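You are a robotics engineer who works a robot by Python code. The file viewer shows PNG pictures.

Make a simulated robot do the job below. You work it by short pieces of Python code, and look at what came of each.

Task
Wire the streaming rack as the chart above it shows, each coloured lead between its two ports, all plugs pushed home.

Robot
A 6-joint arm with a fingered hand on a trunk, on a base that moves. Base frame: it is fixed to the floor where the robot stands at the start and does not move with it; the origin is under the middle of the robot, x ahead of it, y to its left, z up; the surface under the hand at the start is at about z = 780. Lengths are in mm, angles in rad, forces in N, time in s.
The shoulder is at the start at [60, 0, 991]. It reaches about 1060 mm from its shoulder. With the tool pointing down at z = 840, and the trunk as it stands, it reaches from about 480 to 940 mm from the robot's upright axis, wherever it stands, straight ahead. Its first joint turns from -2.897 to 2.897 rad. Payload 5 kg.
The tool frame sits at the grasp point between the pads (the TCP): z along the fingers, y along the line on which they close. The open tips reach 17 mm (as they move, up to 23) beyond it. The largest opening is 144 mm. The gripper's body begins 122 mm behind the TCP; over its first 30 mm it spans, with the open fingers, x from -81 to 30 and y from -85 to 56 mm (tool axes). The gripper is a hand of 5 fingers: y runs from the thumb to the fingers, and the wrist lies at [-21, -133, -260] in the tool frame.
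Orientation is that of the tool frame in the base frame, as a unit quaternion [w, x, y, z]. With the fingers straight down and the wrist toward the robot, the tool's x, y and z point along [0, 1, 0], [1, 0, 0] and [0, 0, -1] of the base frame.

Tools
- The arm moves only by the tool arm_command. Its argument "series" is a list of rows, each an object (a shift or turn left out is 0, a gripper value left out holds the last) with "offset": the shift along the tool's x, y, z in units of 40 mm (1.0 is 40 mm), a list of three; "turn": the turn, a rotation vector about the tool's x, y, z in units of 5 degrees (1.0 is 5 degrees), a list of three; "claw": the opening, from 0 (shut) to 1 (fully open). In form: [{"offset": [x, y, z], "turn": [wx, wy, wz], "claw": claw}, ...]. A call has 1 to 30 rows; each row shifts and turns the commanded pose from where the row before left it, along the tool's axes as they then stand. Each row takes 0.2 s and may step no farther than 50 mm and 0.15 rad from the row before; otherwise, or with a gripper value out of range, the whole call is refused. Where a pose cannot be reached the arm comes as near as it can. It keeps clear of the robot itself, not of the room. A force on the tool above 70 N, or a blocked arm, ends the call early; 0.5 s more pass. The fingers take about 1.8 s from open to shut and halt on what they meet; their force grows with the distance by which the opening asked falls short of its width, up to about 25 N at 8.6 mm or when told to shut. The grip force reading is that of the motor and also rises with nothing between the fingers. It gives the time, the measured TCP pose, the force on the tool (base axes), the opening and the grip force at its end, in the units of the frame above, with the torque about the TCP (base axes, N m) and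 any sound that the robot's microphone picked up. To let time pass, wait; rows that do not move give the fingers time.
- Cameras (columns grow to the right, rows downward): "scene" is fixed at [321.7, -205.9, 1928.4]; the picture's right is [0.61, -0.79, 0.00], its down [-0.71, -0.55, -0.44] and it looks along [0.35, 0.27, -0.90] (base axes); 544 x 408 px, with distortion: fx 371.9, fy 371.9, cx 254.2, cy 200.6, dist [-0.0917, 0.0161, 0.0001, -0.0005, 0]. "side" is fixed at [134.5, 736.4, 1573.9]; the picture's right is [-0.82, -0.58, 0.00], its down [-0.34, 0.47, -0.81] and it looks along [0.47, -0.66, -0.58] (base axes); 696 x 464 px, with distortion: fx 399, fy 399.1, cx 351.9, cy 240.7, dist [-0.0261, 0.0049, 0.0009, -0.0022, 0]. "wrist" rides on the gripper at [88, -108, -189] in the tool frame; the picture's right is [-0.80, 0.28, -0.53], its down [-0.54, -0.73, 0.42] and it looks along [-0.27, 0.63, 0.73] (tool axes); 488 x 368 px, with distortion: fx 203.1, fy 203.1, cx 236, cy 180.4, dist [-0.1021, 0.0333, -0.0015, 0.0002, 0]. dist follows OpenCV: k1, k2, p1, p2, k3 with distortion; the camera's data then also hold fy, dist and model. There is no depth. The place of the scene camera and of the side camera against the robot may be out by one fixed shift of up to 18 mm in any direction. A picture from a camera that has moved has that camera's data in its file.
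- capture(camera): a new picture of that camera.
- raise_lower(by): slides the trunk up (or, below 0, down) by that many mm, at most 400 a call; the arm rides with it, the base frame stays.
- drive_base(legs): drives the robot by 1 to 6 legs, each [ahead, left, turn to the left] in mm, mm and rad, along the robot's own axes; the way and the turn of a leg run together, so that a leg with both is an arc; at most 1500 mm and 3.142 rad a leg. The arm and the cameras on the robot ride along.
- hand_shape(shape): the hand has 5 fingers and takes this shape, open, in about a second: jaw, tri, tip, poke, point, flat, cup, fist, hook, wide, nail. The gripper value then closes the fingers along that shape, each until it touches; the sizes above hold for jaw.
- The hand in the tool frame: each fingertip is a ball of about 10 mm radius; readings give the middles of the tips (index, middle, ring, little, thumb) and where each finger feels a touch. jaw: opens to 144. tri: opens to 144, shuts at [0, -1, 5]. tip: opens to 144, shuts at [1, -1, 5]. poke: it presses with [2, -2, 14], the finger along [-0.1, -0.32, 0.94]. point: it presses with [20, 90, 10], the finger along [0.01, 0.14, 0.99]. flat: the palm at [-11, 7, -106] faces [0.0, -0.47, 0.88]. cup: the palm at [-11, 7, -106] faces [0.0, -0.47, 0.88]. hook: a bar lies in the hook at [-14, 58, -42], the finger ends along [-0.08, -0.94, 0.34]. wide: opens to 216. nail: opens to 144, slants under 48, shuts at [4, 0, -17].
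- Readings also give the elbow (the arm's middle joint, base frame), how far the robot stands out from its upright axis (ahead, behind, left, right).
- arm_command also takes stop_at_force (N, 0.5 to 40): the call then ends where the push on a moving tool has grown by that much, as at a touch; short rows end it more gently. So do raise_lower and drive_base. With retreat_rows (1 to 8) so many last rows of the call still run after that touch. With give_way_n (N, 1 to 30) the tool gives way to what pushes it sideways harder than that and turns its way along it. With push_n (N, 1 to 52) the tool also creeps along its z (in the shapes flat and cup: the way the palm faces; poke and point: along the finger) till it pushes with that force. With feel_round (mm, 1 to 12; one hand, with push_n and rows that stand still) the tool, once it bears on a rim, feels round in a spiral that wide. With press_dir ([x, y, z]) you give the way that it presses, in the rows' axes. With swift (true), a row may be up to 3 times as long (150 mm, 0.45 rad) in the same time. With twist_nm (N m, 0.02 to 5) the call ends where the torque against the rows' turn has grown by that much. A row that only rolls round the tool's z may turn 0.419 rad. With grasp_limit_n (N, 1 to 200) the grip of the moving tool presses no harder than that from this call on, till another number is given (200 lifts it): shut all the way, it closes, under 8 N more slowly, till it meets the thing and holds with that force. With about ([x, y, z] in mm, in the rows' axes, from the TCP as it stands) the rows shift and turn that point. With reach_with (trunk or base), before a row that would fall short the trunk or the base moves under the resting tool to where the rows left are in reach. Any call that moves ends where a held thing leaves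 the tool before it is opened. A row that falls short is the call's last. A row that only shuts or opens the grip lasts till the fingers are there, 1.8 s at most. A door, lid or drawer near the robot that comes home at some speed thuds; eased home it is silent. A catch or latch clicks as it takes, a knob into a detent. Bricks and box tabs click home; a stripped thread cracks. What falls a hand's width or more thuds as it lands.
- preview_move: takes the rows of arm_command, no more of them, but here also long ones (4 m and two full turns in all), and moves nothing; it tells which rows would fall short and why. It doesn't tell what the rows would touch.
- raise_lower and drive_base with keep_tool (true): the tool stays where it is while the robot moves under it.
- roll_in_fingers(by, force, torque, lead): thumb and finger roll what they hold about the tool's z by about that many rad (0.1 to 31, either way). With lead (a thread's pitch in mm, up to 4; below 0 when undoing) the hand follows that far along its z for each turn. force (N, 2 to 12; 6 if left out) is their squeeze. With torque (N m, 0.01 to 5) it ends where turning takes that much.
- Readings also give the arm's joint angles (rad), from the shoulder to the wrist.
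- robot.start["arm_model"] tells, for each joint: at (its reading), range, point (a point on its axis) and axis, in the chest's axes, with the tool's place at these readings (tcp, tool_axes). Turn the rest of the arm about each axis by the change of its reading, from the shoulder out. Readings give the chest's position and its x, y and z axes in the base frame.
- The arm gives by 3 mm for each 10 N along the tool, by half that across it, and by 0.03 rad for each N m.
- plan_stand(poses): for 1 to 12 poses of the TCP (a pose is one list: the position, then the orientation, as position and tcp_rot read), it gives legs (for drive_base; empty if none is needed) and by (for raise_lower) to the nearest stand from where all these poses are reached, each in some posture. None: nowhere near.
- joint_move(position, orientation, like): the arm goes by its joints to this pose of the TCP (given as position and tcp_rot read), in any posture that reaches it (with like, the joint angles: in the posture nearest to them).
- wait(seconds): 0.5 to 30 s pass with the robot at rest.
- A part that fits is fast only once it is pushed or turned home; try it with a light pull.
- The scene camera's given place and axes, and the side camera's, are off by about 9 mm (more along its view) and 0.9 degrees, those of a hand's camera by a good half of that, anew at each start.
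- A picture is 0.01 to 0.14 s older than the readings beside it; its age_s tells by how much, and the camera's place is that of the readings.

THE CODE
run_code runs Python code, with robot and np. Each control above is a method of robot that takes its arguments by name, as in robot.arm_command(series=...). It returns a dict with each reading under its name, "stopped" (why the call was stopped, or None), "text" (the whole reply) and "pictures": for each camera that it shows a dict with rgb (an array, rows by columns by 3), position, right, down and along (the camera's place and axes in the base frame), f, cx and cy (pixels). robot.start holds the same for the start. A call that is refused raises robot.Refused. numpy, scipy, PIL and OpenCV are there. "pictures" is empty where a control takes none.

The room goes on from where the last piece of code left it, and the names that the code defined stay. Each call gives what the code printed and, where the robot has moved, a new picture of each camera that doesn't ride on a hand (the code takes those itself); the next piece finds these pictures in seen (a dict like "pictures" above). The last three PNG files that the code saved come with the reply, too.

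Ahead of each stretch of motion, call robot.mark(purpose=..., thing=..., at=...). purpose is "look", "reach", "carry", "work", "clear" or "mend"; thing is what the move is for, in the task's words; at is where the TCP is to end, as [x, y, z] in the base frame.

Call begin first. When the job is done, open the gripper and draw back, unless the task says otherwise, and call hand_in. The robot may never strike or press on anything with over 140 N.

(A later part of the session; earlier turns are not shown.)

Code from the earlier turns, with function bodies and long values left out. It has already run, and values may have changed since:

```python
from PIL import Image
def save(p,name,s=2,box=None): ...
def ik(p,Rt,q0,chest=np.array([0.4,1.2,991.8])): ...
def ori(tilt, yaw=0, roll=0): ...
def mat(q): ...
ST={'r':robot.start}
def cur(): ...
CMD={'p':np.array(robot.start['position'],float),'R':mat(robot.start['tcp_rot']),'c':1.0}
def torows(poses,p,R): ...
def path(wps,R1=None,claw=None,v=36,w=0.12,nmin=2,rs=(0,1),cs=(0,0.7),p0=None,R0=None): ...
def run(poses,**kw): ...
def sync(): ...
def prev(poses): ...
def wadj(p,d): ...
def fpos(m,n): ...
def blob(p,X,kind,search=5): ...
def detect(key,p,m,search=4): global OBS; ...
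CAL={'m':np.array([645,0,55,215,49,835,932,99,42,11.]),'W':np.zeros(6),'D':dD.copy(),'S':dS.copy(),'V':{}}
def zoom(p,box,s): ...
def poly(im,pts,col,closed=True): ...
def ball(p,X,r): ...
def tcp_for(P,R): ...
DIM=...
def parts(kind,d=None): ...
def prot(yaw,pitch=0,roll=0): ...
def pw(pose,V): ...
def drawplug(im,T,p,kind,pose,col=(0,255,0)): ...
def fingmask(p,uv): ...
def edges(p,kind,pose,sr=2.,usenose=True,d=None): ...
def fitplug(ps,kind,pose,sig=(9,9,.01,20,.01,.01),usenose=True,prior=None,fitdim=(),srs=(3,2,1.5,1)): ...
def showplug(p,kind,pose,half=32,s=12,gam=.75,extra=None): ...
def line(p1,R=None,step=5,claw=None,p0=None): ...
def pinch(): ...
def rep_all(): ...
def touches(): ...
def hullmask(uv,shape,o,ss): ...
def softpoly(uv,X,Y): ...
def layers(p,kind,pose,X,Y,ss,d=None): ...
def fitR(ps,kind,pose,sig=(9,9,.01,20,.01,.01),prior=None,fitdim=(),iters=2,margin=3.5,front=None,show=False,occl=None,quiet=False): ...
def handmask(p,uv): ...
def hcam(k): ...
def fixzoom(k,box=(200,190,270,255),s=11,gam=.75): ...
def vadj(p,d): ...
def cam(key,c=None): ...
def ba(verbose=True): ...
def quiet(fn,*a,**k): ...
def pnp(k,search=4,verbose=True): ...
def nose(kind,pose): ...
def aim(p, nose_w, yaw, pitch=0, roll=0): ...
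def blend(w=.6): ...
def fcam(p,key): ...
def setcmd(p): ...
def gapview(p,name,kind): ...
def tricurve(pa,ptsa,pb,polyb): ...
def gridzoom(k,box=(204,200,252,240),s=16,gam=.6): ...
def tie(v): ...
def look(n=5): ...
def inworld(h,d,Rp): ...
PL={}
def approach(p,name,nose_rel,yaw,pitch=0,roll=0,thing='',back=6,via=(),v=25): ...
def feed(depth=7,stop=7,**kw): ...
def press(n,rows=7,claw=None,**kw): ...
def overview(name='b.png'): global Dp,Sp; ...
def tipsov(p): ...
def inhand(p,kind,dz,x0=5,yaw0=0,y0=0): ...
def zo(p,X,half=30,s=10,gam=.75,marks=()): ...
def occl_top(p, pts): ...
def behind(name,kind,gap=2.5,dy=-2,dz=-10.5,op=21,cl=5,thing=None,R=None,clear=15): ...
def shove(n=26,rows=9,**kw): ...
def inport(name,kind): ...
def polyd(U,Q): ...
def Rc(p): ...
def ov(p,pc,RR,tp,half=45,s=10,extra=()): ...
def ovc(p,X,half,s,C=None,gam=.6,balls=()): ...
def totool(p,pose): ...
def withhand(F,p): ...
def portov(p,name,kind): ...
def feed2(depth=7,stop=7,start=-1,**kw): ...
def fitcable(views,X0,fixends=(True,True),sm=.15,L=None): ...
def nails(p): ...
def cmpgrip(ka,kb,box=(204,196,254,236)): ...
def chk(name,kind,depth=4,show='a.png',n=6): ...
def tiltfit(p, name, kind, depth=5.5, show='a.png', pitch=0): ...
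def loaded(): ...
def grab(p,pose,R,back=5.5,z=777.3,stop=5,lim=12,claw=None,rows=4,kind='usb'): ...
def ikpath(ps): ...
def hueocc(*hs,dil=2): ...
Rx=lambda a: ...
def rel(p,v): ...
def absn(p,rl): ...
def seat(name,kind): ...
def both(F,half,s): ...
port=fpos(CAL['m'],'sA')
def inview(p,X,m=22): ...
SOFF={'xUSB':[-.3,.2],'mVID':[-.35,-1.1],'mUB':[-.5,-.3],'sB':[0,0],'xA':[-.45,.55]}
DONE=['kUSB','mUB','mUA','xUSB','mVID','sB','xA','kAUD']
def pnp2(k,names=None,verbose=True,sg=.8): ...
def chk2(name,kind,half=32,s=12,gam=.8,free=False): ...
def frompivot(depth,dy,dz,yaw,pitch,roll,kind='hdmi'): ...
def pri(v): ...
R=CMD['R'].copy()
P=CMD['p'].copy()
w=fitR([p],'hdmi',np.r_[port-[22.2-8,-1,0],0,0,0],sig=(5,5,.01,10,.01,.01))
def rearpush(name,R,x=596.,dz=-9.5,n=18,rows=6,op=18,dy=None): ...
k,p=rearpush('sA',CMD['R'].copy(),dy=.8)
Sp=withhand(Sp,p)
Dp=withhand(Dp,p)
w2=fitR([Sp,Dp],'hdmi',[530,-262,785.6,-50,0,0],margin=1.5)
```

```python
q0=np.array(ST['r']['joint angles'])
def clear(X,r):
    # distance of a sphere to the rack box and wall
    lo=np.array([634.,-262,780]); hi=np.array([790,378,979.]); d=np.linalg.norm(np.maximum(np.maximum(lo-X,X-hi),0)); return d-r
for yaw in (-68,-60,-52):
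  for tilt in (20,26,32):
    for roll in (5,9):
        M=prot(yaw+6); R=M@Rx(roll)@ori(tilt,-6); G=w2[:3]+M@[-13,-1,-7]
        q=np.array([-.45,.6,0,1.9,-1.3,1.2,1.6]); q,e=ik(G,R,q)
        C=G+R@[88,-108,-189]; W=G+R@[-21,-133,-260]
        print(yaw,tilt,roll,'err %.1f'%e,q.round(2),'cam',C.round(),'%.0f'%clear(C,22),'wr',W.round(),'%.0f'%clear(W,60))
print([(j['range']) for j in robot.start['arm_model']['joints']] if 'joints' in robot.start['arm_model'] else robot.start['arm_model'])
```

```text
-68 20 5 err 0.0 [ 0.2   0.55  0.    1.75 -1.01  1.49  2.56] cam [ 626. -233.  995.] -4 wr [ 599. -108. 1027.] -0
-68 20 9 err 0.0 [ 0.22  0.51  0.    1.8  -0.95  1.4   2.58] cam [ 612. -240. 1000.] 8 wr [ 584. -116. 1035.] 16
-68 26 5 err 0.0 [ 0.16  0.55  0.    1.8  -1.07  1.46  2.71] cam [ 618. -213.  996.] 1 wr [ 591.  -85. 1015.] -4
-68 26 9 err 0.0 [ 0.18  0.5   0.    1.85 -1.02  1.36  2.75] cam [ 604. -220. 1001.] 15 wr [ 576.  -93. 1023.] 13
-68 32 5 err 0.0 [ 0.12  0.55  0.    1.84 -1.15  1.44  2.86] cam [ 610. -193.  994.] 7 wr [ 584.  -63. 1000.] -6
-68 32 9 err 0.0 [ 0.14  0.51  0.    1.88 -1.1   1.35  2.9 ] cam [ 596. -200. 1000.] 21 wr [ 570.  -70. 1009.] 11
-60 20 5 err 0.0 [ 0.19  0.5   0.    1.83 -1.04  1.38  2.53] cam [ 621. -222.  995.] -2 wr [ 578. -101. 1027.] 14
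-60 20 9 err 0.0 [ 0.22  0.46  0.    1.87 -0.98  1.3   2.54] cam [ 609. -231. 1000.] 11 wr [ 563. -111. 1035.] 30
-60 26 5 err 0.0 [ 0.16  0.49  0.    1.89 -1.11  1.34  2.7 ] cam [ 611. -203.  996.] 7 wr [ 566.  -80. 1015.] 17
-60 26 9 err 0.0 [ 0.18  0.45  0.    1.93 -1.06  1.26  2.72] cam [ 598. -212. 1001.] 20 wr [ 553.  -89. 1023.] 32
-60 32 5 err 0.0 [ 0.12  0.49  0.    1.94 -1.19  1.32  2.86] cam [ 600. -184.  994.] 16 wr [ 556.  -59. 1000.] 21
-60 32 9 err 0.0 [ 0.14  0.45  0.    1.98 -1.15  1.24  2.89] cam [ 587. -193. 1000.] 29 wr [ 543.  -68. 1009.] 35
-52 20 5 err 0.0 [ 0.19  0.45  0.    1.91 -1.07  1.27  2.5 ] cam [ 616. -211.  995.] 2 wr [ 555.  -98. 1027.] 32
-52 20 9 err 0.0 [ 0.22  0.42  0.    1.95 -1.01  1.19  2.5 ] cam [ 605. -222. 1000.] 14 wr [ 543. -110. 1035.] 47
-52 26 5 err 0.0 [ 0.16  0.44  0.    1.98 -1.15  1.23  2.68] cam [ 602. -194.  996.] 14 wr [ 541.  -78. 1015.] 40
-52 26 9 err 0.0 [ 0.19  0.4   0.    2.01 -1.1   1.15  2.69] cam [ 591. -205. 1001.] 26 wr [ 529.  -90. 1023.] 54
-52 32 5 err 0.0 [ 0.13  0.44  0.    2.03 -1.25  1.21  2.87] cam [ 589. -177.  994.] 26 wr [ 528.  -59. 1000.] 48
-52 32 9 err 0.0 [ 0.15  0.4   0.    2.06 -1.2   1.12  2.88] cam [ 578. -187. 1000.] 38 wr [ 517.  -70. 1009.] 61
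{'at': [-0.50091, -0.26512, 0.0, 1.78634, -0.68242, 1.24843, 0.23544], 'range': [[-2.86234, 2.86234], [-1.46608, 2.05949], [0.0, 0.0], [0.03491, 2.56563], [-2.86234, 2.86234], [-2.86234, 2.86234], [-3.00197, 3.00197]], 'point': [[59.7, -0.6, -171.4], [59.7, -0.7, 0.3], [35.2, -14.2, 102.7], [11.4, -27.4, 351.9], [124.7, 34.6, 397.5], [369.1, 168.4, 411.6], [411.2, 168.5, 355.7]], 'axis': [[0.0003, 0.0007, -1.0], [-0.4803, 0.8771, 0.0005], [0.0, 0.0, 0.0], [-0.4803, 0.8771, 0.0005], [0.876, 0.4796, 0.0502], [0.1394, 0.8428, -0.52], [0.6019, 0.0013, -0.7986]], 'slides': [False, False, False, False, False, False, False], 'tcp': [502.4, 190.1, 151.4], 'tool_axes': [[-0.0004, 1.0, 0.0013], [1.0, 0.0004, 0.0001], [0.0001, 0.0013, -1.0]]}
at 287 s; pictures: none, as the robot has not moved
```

```python
def release(open_=20):
    loaded(); P=CMD['p'].copy(); R=CMD['R'].copy(); F=np.array(ST['r']['contact_force'],float); Q=cur()[0]
    ps=[(Q+[-2,0,0],R,None),(Q+[-6,0,1],R,12/140),(Q+[-9,0,4],R,open_/140)]
    return ps
def graspose(w,tilt,roll,back,z,dyaw=-6):
    M=prot(w[3]); Rr=Rx(roll)@ori(tilt,dyaw); G=w[:3]+M@[-back,-(Rr@[3,-.6,-7])[1],0]; G[2]=z; return G,M@Rr
ps=release(); robot.mark(purpose='clear',thing='white lead, first plug',at=[float(x) for x in ps[-1][0]]); r=run(ps)
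PL['thing']='white lead, second plug'
G,Rg=graspose(w2,27,8,10.5,800,dyaw=1)
print(G)
P=CMD['p'].copy()
ps=path([P+[-12,-3,22],[562,-165,952],[540,-232,900],G],Rg,claw=22/140,v=34,rs=(0.1,.8))
print(len(ps)); ikpath(ps)
print([ (round(clear(a+b@[88,-108,-189],22)),round(clear(a+b@[-21,-133,-260],60))) for a,b,c in ps])
robot.mark(purpose='reach',thing=PL['thing'],at=[float(x) for x in G])
r=run(ps); touches()
k=look(6); p=pnp2(k,names=['sB','xA'])
v=fitR([p],'hdmi',w2)
Image.fromarray(showplug(p,'hdmi',v,half=40,s=10)).save('a.png'); save(p,'c.png',2); print(nails(p))
```

```text
t 288.6 p [595.1, -105.0, 925.3] F [0.6, 0.2, 0.3] T [-0.02, 0.01, -0.03] open 19.4 grip 0.2 stop None
  > joints allow a turn about the tool's z of: [2.443, -1.047]
   meas-cmd [ 2.3  0.5 -0.9] deg [0.28 0.25 0.3 ] tips [3.9, 21.1, -14.6] [3.7, -21.5, -18.1]
[ 537.89 -249.66  800.  ]
16
max err 1.4804647171749796e-11
[(137, 179), (147, 188), (160, 201), (163, 198), (165, 192), (165, 185), (159, 174), (148, 159), (134, 141), (117, 119), (97, 96), (77, 73), (57, 56), (42, 43), (34, 36), (31, 34)]
t 292.4 p [539.8, -249.2, 798.1] F [0.0, -0.6, 0.9] T [-0.01, 0.01, 0.02] open 20.7 grip 0.0 stop None
  > joints allow a turn about the tool's z of: [1.047, -1.92]
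   meas-cmd [ 1.91  0.46 -1.9 ] deg [-0.07  0.47  0.32] tips [3.9, 21.1, -14.6] [3.8, -22.4, -18.3]
nothing
hdmi pose [ 544.14 -259.19  785.6   -62.97   -0.     -0.  ] sd [0.05 0.05 0.01 0.25 0.01 0.01] rms 0.90 {}
[array([ 528.44, -258.42,  804.28]), array([ 552.25, -243.72,  810.31])]
at 292 s; pictures: scene, side, a.png, c.png
```

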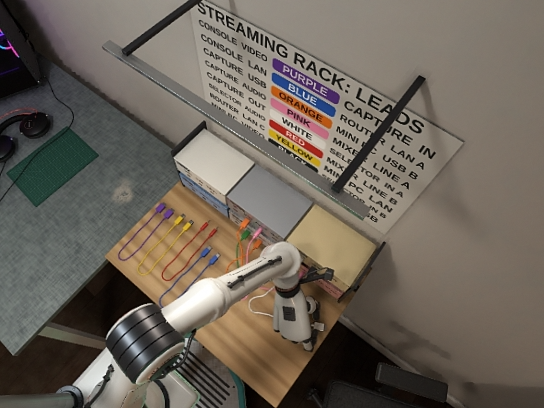

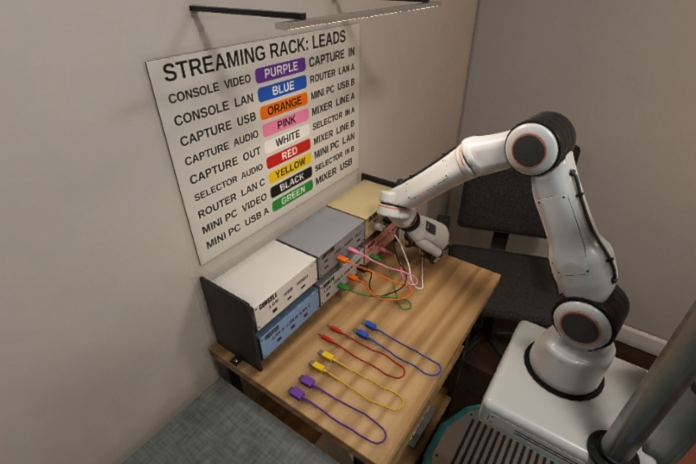

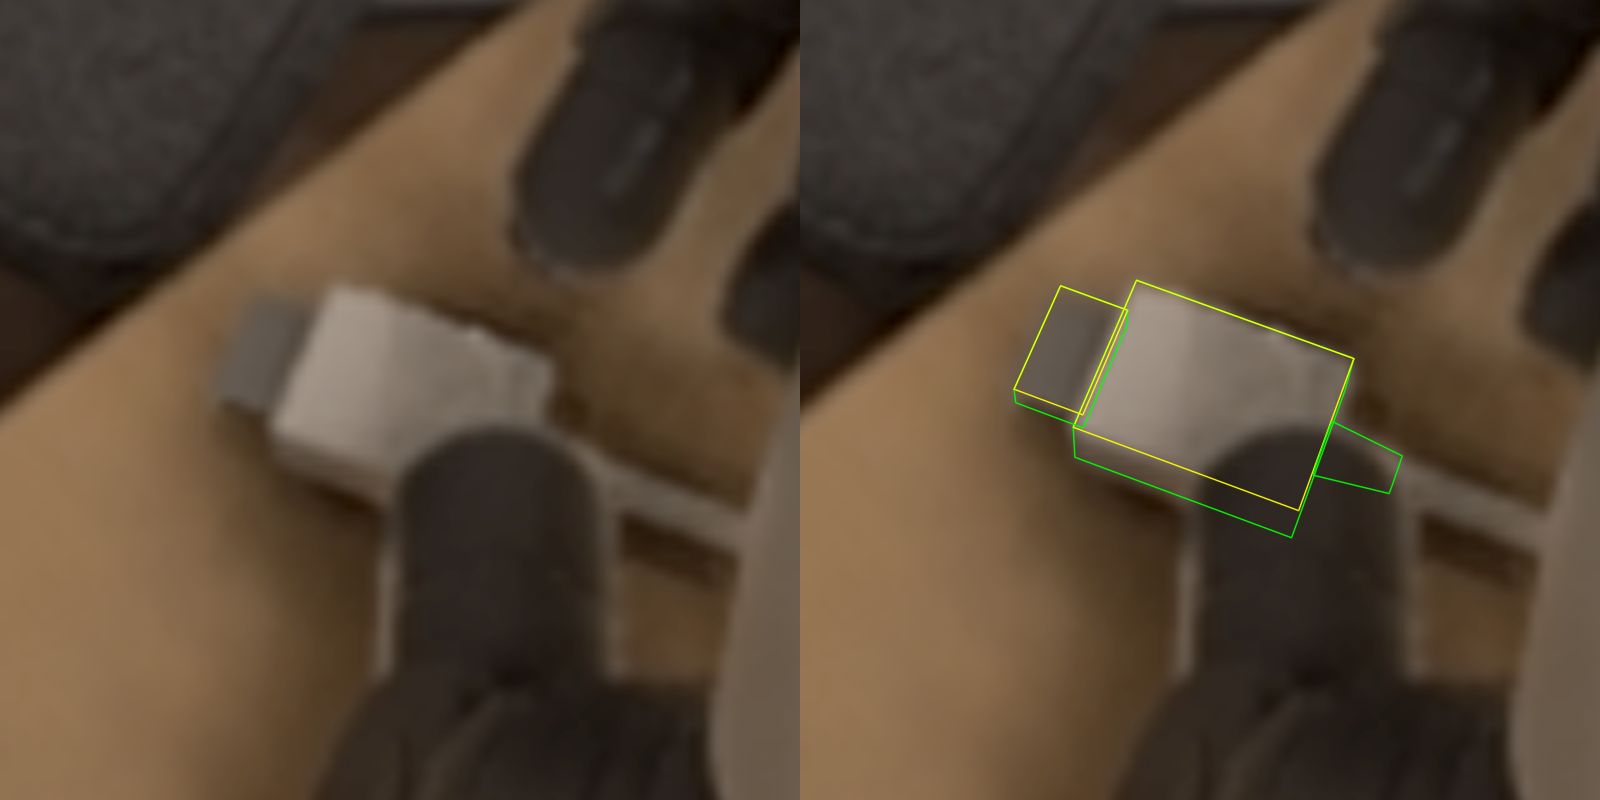

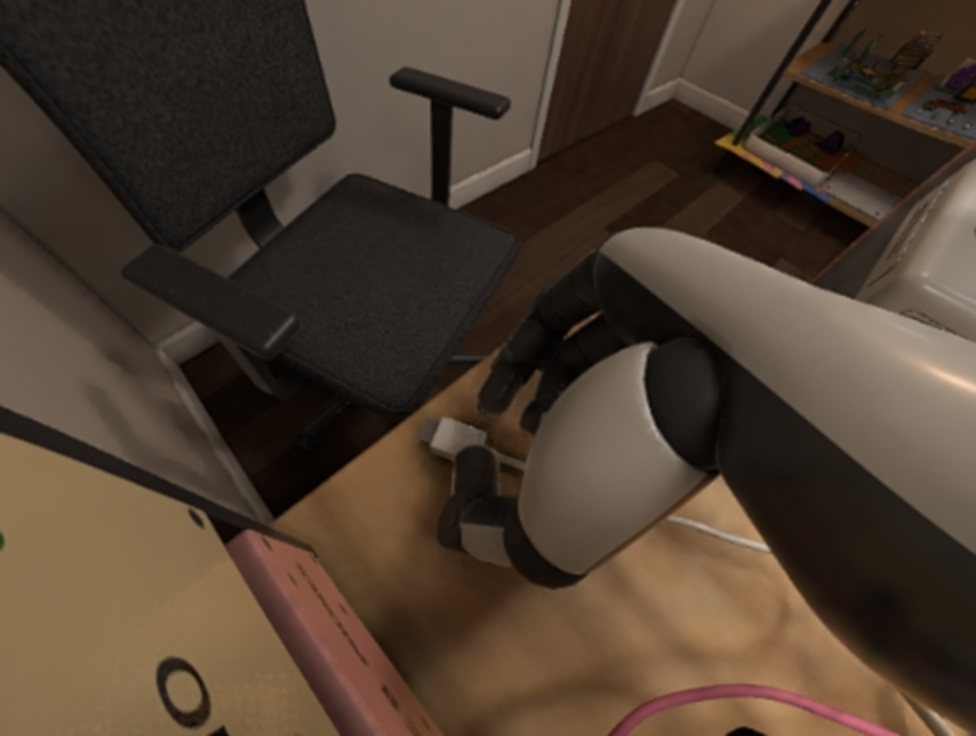

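```python
def grab2(p,G,R,kind,w,claw,stop=4,lim=12,rows=4,dzs=2.2,names=None,occl=None):
    z0=CMD['p'][2]; setcmd(p); CMD['p'][2]=(z0+p['tcp'][2])/2
    robot.mark(purpose='reach',thing=PL['thing'],at=[float(x) for x in G])
    hi=G+[0,0,8]
    r=run(line(hi,R,step=5,claw=claw)+line(G,R,step=2.7,p0=hi),stop_at_force=stop); touches()
    if r['stopped']:
        sync(); print('stopped at',CMD['p'])
        if CMD['p'][2]>G[2]+dzs: return None
    r=run([(CMD['p'],R,0.)]*rows,grasp_limit_n=lim); touches()
    k=look(6); q=pnp2(k,names=names); Rr=prot(w[3]).T@R
    v=fitR([q],kind,w,occl=occl); print('tcp in plug',prot(v[3]).T@(q['tcp']-v[:3]),'nails',[prot(v[3]).T@(x-v[:3]) for x in nails(q)])
    Image.fromarray(showplug(q,kind,v,half=32,s=12)).save('a.png'); return k,q,v
print(p['tcp'])
G,Rg=graspose(v,27,8,10.7,779.2,dyaw=-1); print(G)
out=grab2(p,G,Rg,'hdmi',v,21/140,names=['sB'])
if out: k,p,v=out
```

```text
[ 540.99 -250.41  799.41]
[ 539.69 -249.45  779.2 ]
t 294.1 p [537.3, -249.4, 778.1] F [0.9, -0.1, -0.2] T [-0.01, 0.0, 0.01] open 20.7 grip 0.0 stop None
  > joints allow a turn about the tool's z of: [0.873, -1.92]
   meas-cmd [-2.39  0.05 -1.1 ] deg [ 0.05 -0.15 -0.43] tips [3.9, 21.1, -14.6] [3.8, -22.4, -18.3]
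t 295.8 p [539.4, -246.8, 779.6] F [-0.2, -0.1, 2.2] T [0.02, -0.01, -0.01] open 13.1 grip 8.5 stop None
  > mean force: [-0.11, -0.04, 1.52]
  > touch: [[3.8, 8.7, -10.3], -, -, -, [3.8, -11.0, -9.1]]
  > joints allow a turn about the tool's z of: [0.873, -1.92]
   meas-cmd [-0.29  2.65  0.4 ] deg [ 0.13 -0.18 -0.25] tips [5.3, 16.3, -15.0] [3.8, -18.9, -18.3]
touch world [[529.7, -250.1, 789.2], None, None, None, [547.6, -242.0, 790.9]]
nothing
hdmi pose [ 544.33 -259.81  785.6   -59.08   -0.     -0.  ] sd [0.04 0.04 0.01 0.22 0.01 0.01] rms 0.74 {}
tcp in plug [-12.     1.19  -5.81] nails [array([-10.91,  -9.26,   0.54]), array([-11.48,  10.67,   4.77])]
at 296 s; pictures: scene, side, a.png
```

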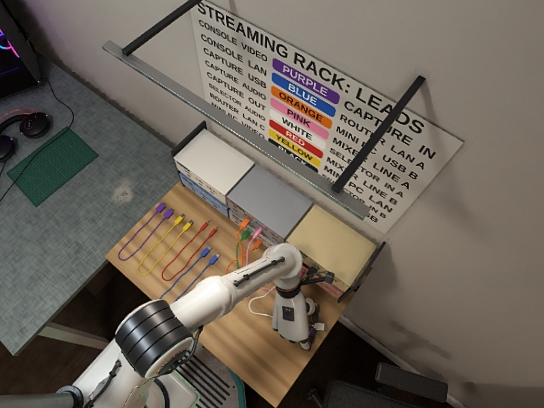

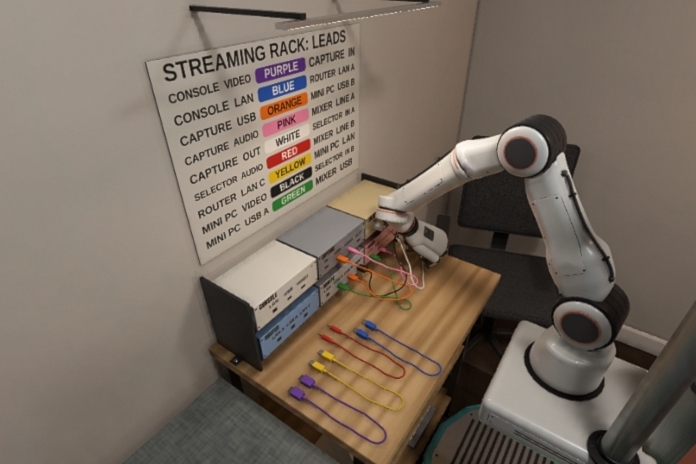

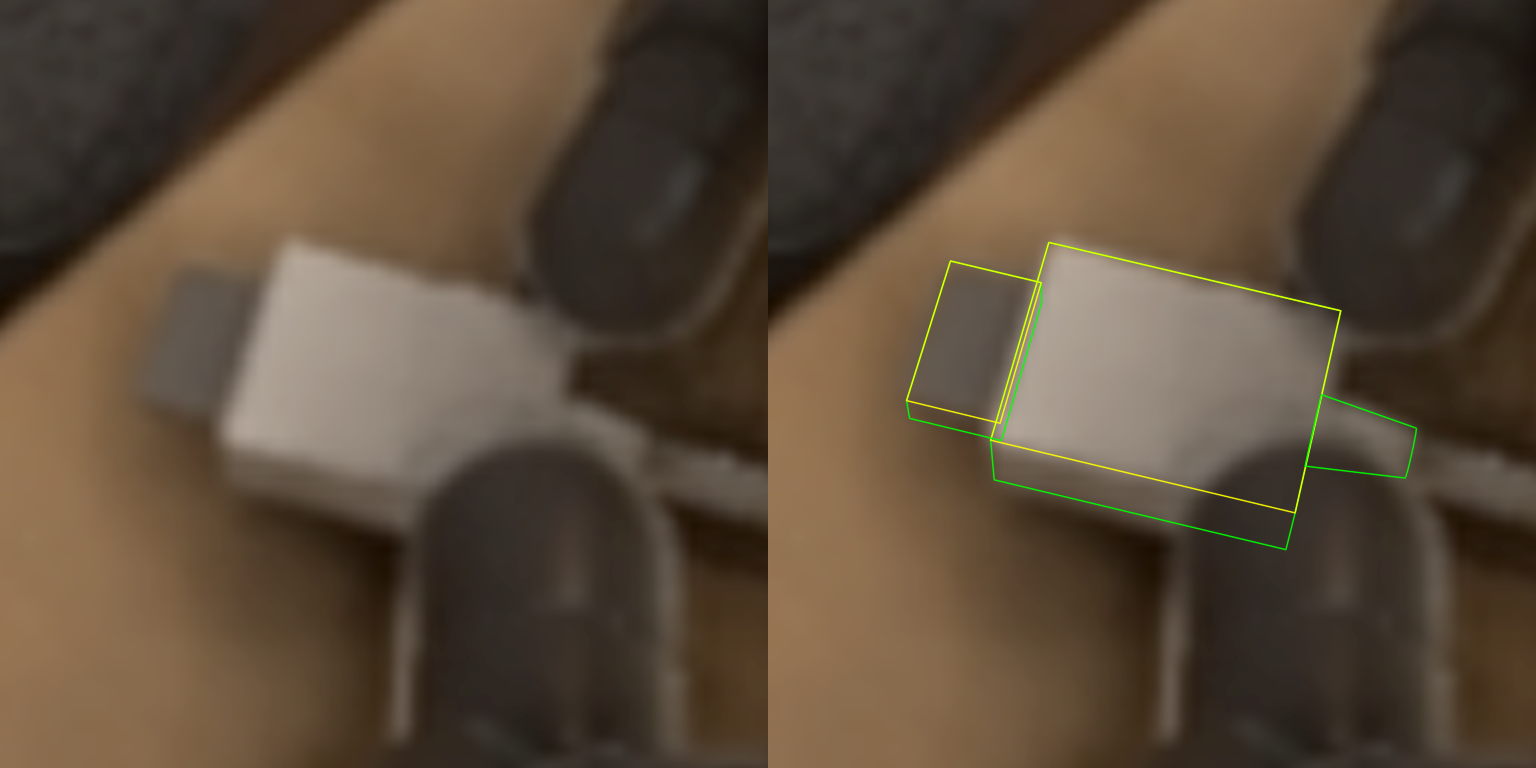

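```python
kg=k; v[2]=p['tcp'][2]+6.2; RL=rel(p,v); setcmd(p)
def plan(name,kind,v,p):
    Rw=prot(np.degrees(CAL['m'][1]))@prot(*v[3:6]).T@p['R']; port=fpos(CAL['m'],name); nt=RL[0]+RL[1]@[DIM[kind]['L']/2+DIM[kind]['nl'],0,0]; return port,Rw,port-Rw@nt
port,Rw,T0=plan('kOUT','hdmi',v,p); print(T0)
robot.mark(purpose='carry',thing='white lead, second plug to capture OUT',at=[float(x) for x in T0])
ps=path([[537,-245,805],[522,-205,880],[515,-110,945],[545,-30,942],T0-[17,0,0]],Rw,v=30,rs=(0.05,0.7))
print(len(ps)); ikpath(ps); print([ (round(clear(a+b@[88,-108,-189],22)),round(clear(a+b@[-21,-133,-260],60))) for a,b,c in ps])
r=run(ps); touches()
k=look(6); p=pnp2(k); v0=absn(p,RL); print('pred',v0,nose('hdmi',v0)-port)
cmpgrip(kg,k,box=(200,190,260,236))
v=fitR([p],'hdmi',v0,sig=(5,5,.01,10,.01,.01)); print('nose-port',nose('hdmi',v)-port)
v2=fitR([p],'hdmi',v0,sig=(5,5,.01,10,10,5)); print('nose-port',nose('hdmi',v2)-port)
Image.fromarray(showplug(p,'hdmi',v,half=36,s=11,extra=portov(p,'kOUT','hdmi'))).save('a.png'); save(p,'b.png',2)
```

```text
[600.29 -13.8  923.77]
17
max err 2.7824557339020452e-12
[(17, 18), (26, 25), (45, 49), (70, 83), (96, 116), (120, 148), (142, 176), (162, 203), (180, 227), (193, 246), (198, 256), (194, 252), (188, 243), (177, 227), (163, 210), (154, 199), (152, 195)]
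t 299.7 p [580.6, -13.2, 924.1] F [-0.8, -0.3, -0.4] T [0.0, 0.0, 0.04] open 12.1 grip 5.2 stop None
  > touch: [[3.5, 9.4, -9.2], -, -, -, [3.6, -11.9, -8.7]]
  > joints allow a turn about the tool's z of: [2.443, -1.222]
   meas-cmd [-2.69  0.6   0.33] deg [-0.04 -0.13  0.09] tips [4.0, 16.1, -15.4] [2.8, -19.8, -18.4]
touch world [[578.6, -23.7, 932.5], None, None, None, [580.9, -2.7, 935.1]]
pnp2 117 ['kUSB', 'mUB', 'mUA', 'xUSB', 'mVID', 'sB', 'xA', 'kAUD', 'sA'] 2 d [-1.1   0.27  0.64] sd [0.2  0.27 0.51] res [-2.5  2.5 -1.4 -2.8  2.1  3.4 -0.  -1.2  0.6 -0.1 -0.5 -1.   0.3 -0.   3.1  1.6 -0.1  1.3 -0.5 -0.8  1.  -3.6] true tcp [581.33 -13.75 923.65] cmd [583.29 -13.8  923.77]
pred [593.31 -14.97 929.86  -0.19   0.06   0.  ] [-18.97   0.09  -0.08]
hdmi pose [593.13 -14.57 929.87  -3.18   0.06   0.  ] sd [0.05 0.04 0.01 0.23 0.01 0.01] rms 1.17 {}
nose-port [-19.19  -0.66  -0.08]
hdmi pose [592.99 -14.85 929.86  -4.34  -3.81  -6.  ] sd [0.05 0.05 0.01 0.32 0.7  0.7 ] rms 1.15 {}
nose-port [-19.41  -1.39  -1.58]
at 300 s; pictures: scene, side, c.png, a.png, b.png
```

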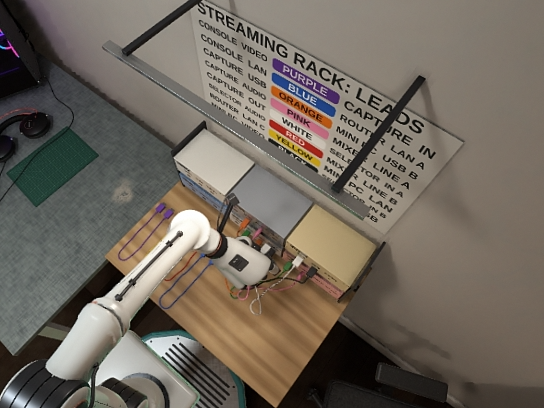

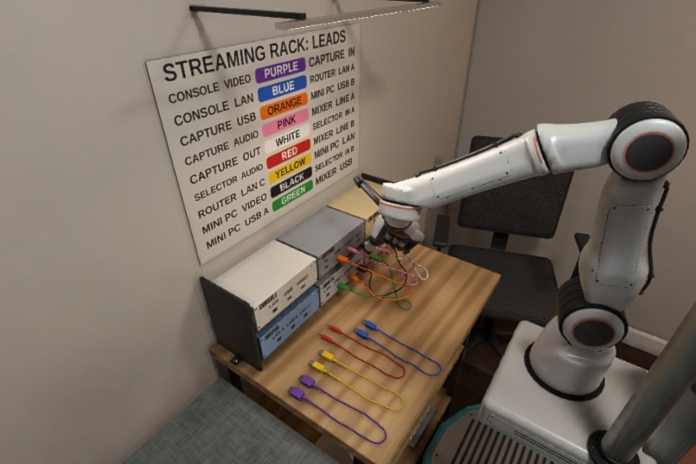

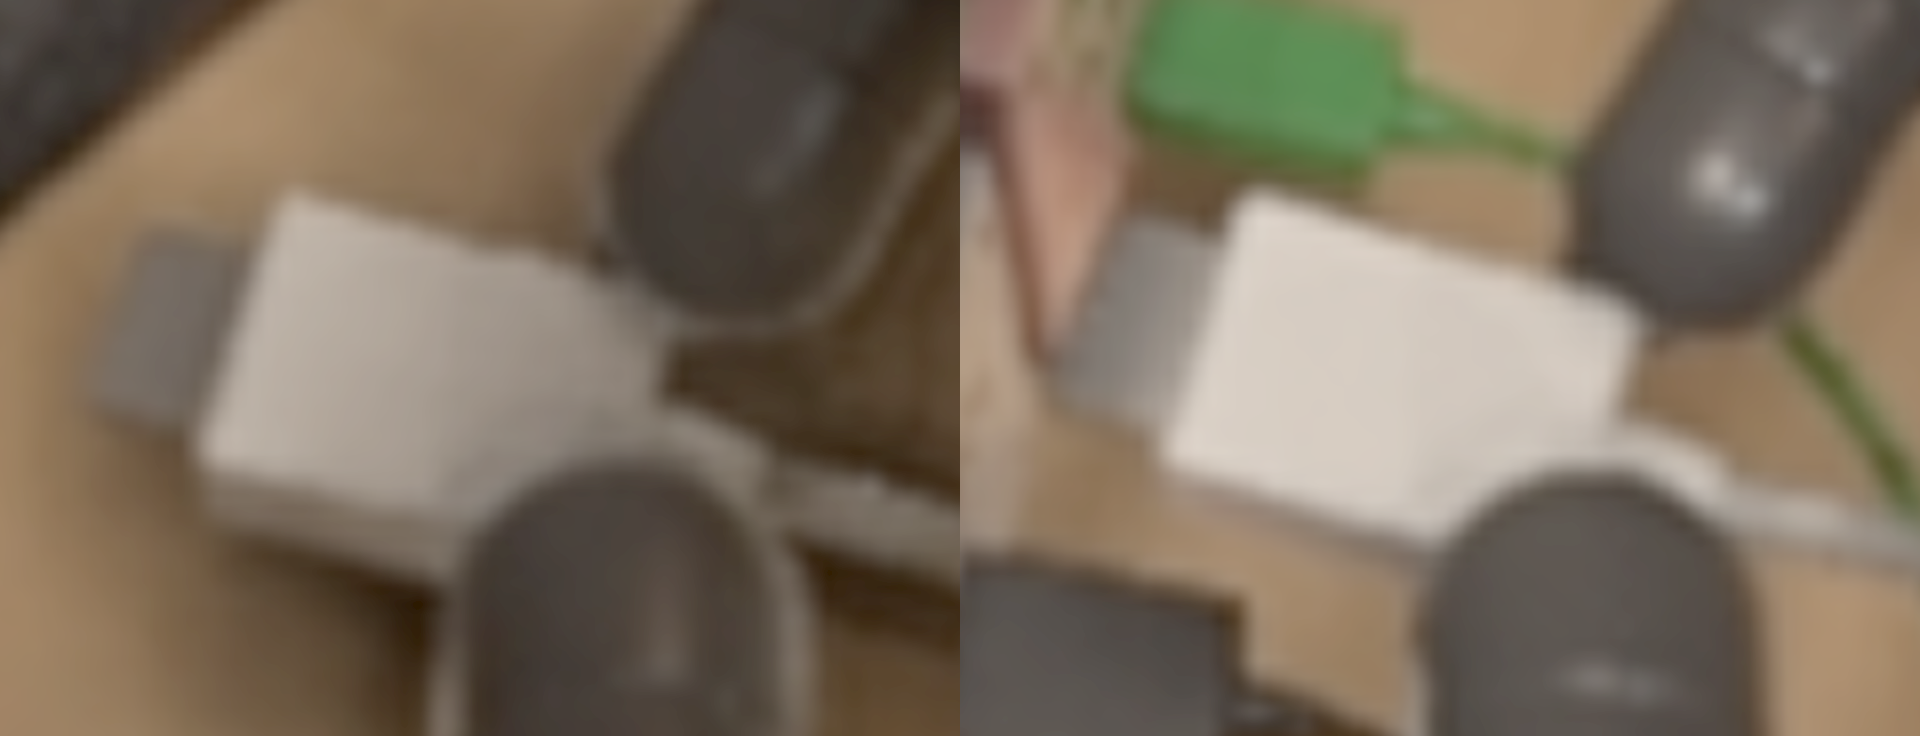

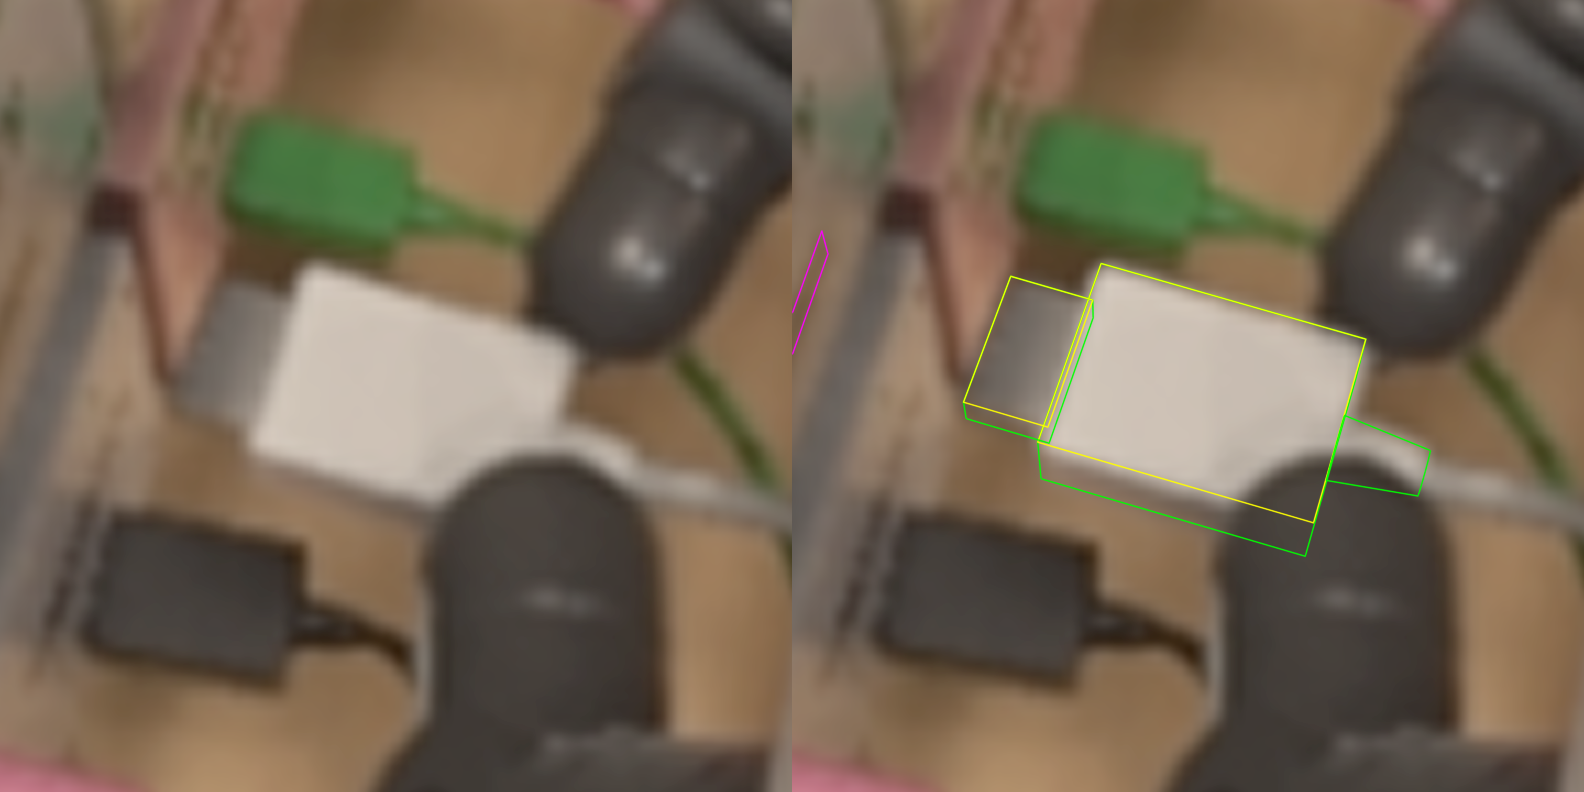

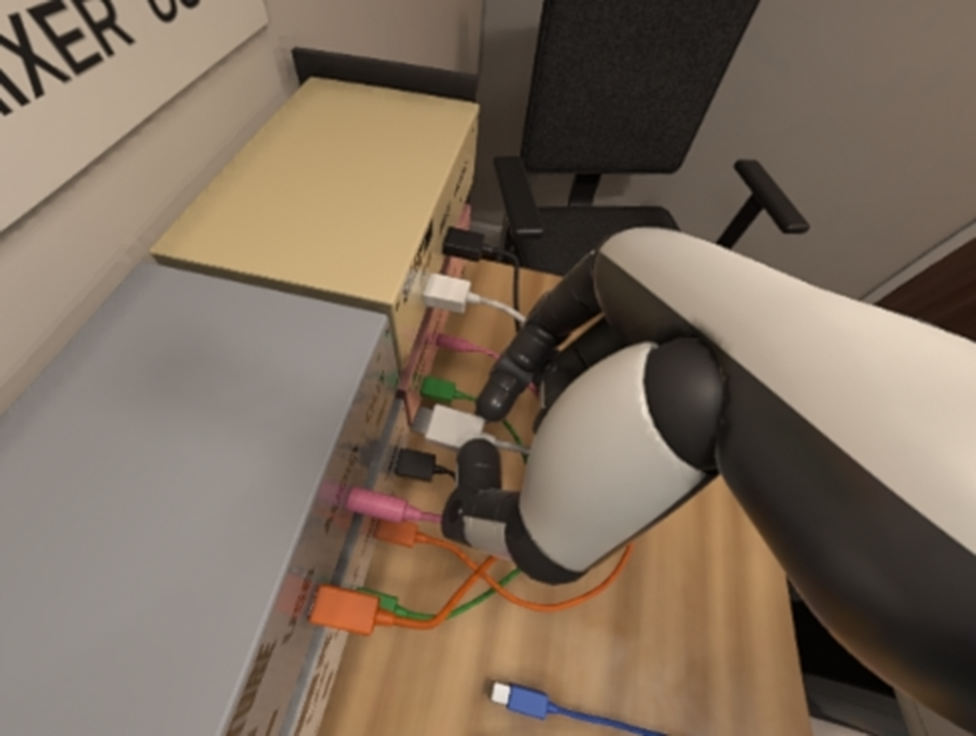

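```python
nr=port+[-19.1,-.2,0]-p['tcp']; print(nr)
approach(p,'kOUT',nr,yaw=-1.3,roll=-1.5,thing='white lead, second plug into capture OUT',back=4,v=15)
r=feed2(depth=5,stop=5)
k=look(6); p=pnp2(k)
w=fitR([p],'hdmi',frompivot(2,0,0,0,0,0),sig=(5,5,.01,10,.01,.01)); print('   nose-port',nose('hdmi',w)-port,w[:3]-p['tcp'])
Image.fromarray(showplug(p,'hdmi',w,half=30,s=13,gam=.9,extra=portov(p,'kOUT','hdmi'))).save('a.png')
```

```text
[34.06 -1.6   6.31]
t 300.6 p [595.9, -12.3, 924.3] F [0.5, 0.6, -0.7] T [-0.01, 0.0, 0.01] open 12.1 grip 5.8 stop None
  > touch: [[3.7, 9.1, -8.6], -, -, -, [3.7, -11.9, -8.1]]
  > joints allow a turn about the tool's z of: [2.443, -1.047]
   meas-cmd [-0.51  1.7   0.62] deg [-0.01 -0.08 -0.06] tips [4.0, 16.1, -15.4] [2.8, -19.8, -18.4]
off [-4.51  1.7   0.62]
t 302.2 p [603.2, -14.7, 924.1] F [-1.8, 1.0, 0.5] T [0.03, -0.01, -0.01] open 10.8 grip 9.6 stop stopped in row 4: the force on the tool changed by as much as was asked; the commanded pose now lies on the row's line, as far along as the tool got
  > touch: [[1.6, 8.5, -8.6], -, -, -, [2.9, -10.9, -6.6]]
  > joints allow a turn about the tool's z of: [2.443, -1.047]
  > stopped in row 4: the force on the tool changed by as much as was asked; the commanded pose now lies on the row's line, as far along as the tool got
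   meas-cmd [-2.21 -0.7   0.42] deg [-0.01 -0.19 -0.07] tips [3.4, 15.7, -15.1] [2.8, -19.8, -18.4]
touch world [[600.0, -24.3, 930.9], None, None, None, [603.5, -5.2, 933.0]]
depth [ 2.79 -0.7   0.42]
pnp2 118 ['kUSB', 'mUB', 'mUA', 'xUSB', 'sB', 'xA', 'kAUD', 'sA'] 0 d [ 0.45 -0.42  0.98] sd [0.23 0.19 0.52] res [-3.1  0.   0.3 -0.3  1.5 -0.1 -0.1 -1.6 -0.7 -1.   0.  -0.6  7.5  1.8 -0.8  0.6] true tcp [602.88 -13.84 923.46] cmd [605.41 -14.   923.68]
hdmi pose [614.51 -14.11 929.97  -0.94  -0.    -0.  ] sd [0.05 0.04 0.01 0.24 0.01 0.01] rms 1.13 {}
   nose-port [2.23 0.67 0.  ] [11.63 -0.27  6.51]
at 302 s; pictures: scene, side, a.png
```

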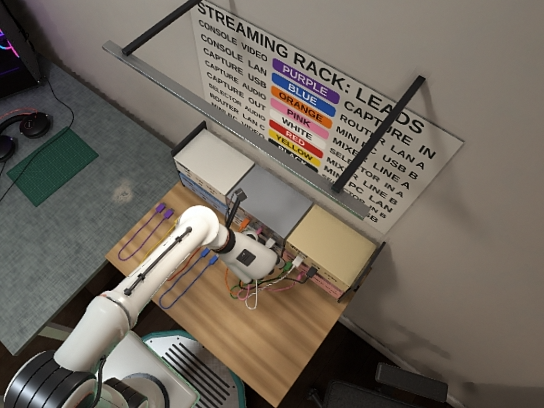

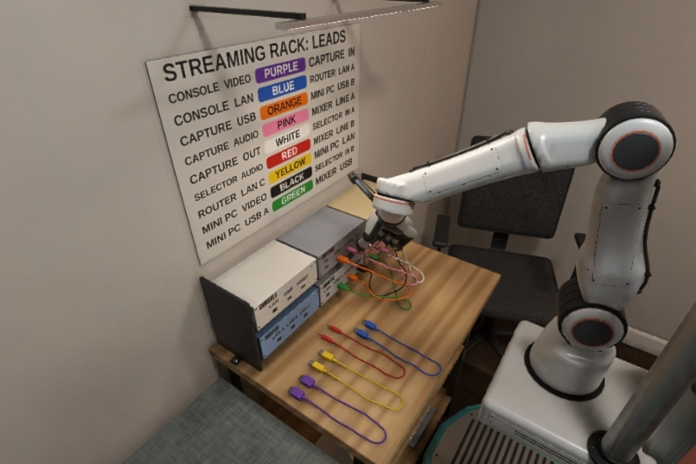

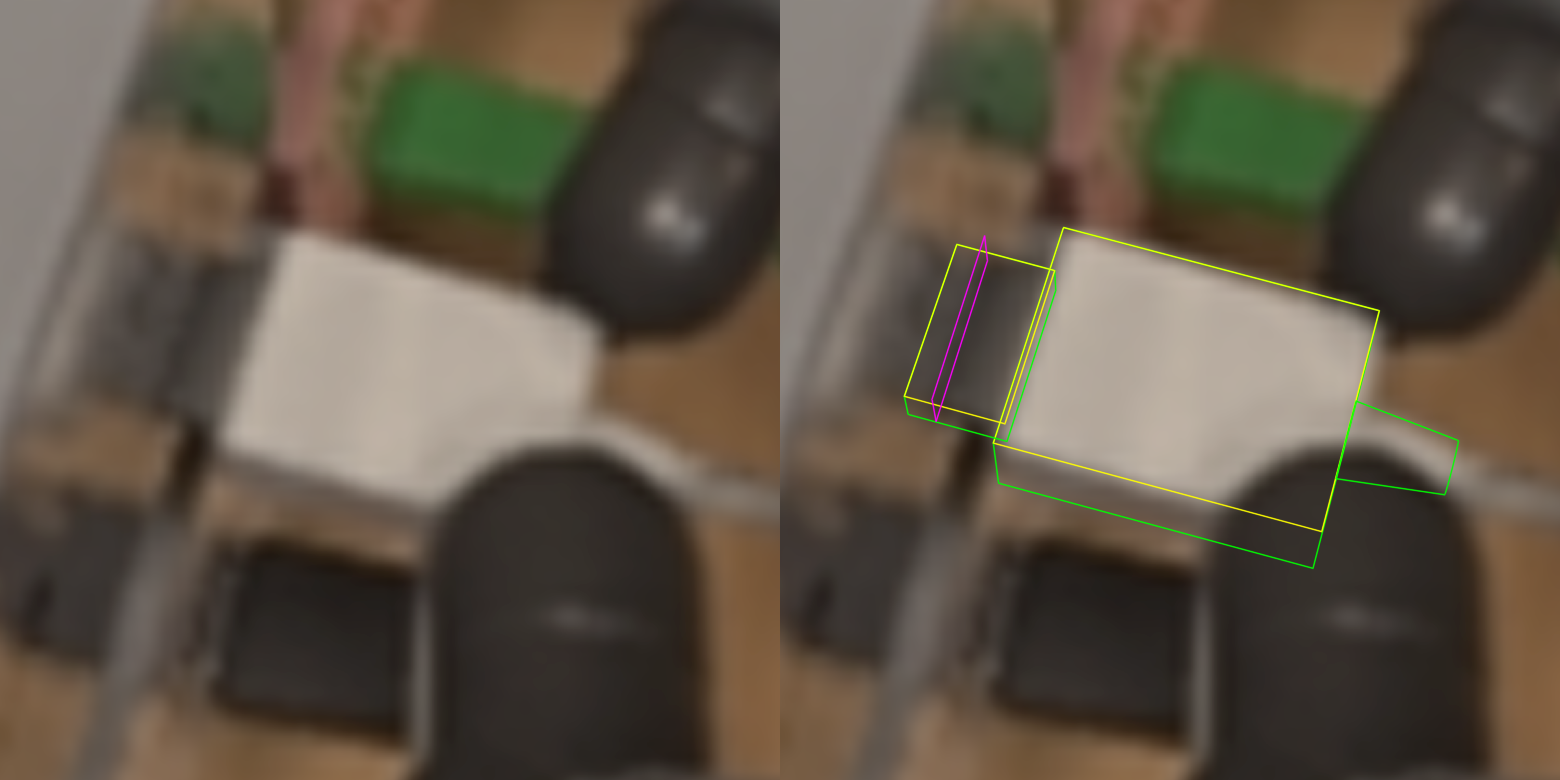

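```python
P=np.array([603.5,-14.,923.7]); R=CMD['R'].copy(); CMD['p']=P.copy()
r=run([(P+[d,0,0],R,None) for d in (1,2.5,4,5.5,7,8.5,10,11.5,11.5)],grasp_limit_n=17,stop_at_force=20); touches()
k=look(6); p=pnp2(k)
for d0 in (4,8):
    w=fitR([p],'hdmi',frompivot(d0,.5,0,0,0,0),sig=(5,5,.01,10,.01,.01)); print('   nose-port',nose('hdmi',w)-port,w[:3]-p['tcp'])
Image.fromarray(showplug(p,'hdmi',w,half=30,s=13,gam=.9,extra=portov(p,'kOUT','hdmi'))).save('a.png')
Image.fromarray(np.hstack([gapview(p,'kOUT','hdmi'),gapview(p,'sA','hdmi'),gapview(p,'kAUD','aud')])).save('c.png')
```

```text
t 304.2 p [610.7, -14.4, 924.2] F [-10.8, -1.2, 0.3] T [-0.01, -0.04, 0.0] open 11.3 grip 17.4 stop None
  > touch: [[-0.3, 8.9, -6.8], -, -, -, [1.3, -10.7, -7.5]]
  > joints allow a turn about the tool's z of: [2.443, -1.047]
  > heard: snap
   meas-cmd [-4.3 -0.4  0.5] deg [-0.02  0.13  0.07] tips [3.4, 15.7, -15.1] [0.6, -19.4, -18.0]
touch world [[606.7, -23.9, 928.6], None, None, None, [609.2, -4.9, 933.2]]
pnp2 119 ['kUSB', 'mUB', 'mUA', 'sB', 'xA', 'sA'] 0 d [ 0.    0.97 -0.16] sd [0.29 0.27 0.47] res [ -2.3   1.    1.    0.1   6.9 -11.2  -0.4  -0.5   1.9   0.1  -0.9   0.7] true tcp [610.48 -14.68 923.29] cmd [615.  -14.  923.7]
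hdmi pose [619.12 -14.49 929.97   1.08   0.    -0.  ] sd [0.06 0.05 0.01 0.26 0.01 0.01] rms 0.93 {}
   nose-port [6.83 1.07 0.  ] [8.64 0.19 6.68]
hdmi pose [619.12 -14.49 929.97   1.07   0.    -0.  ] sd [0.06 0.05 0.01 0.26 0.01 0.01] rms 0.93 {}
   nose-port [6.84 1.06 0.  ] [8.64 0.19 6.68]
at 304 s; pictures: scene, side, a.png, c.png
```

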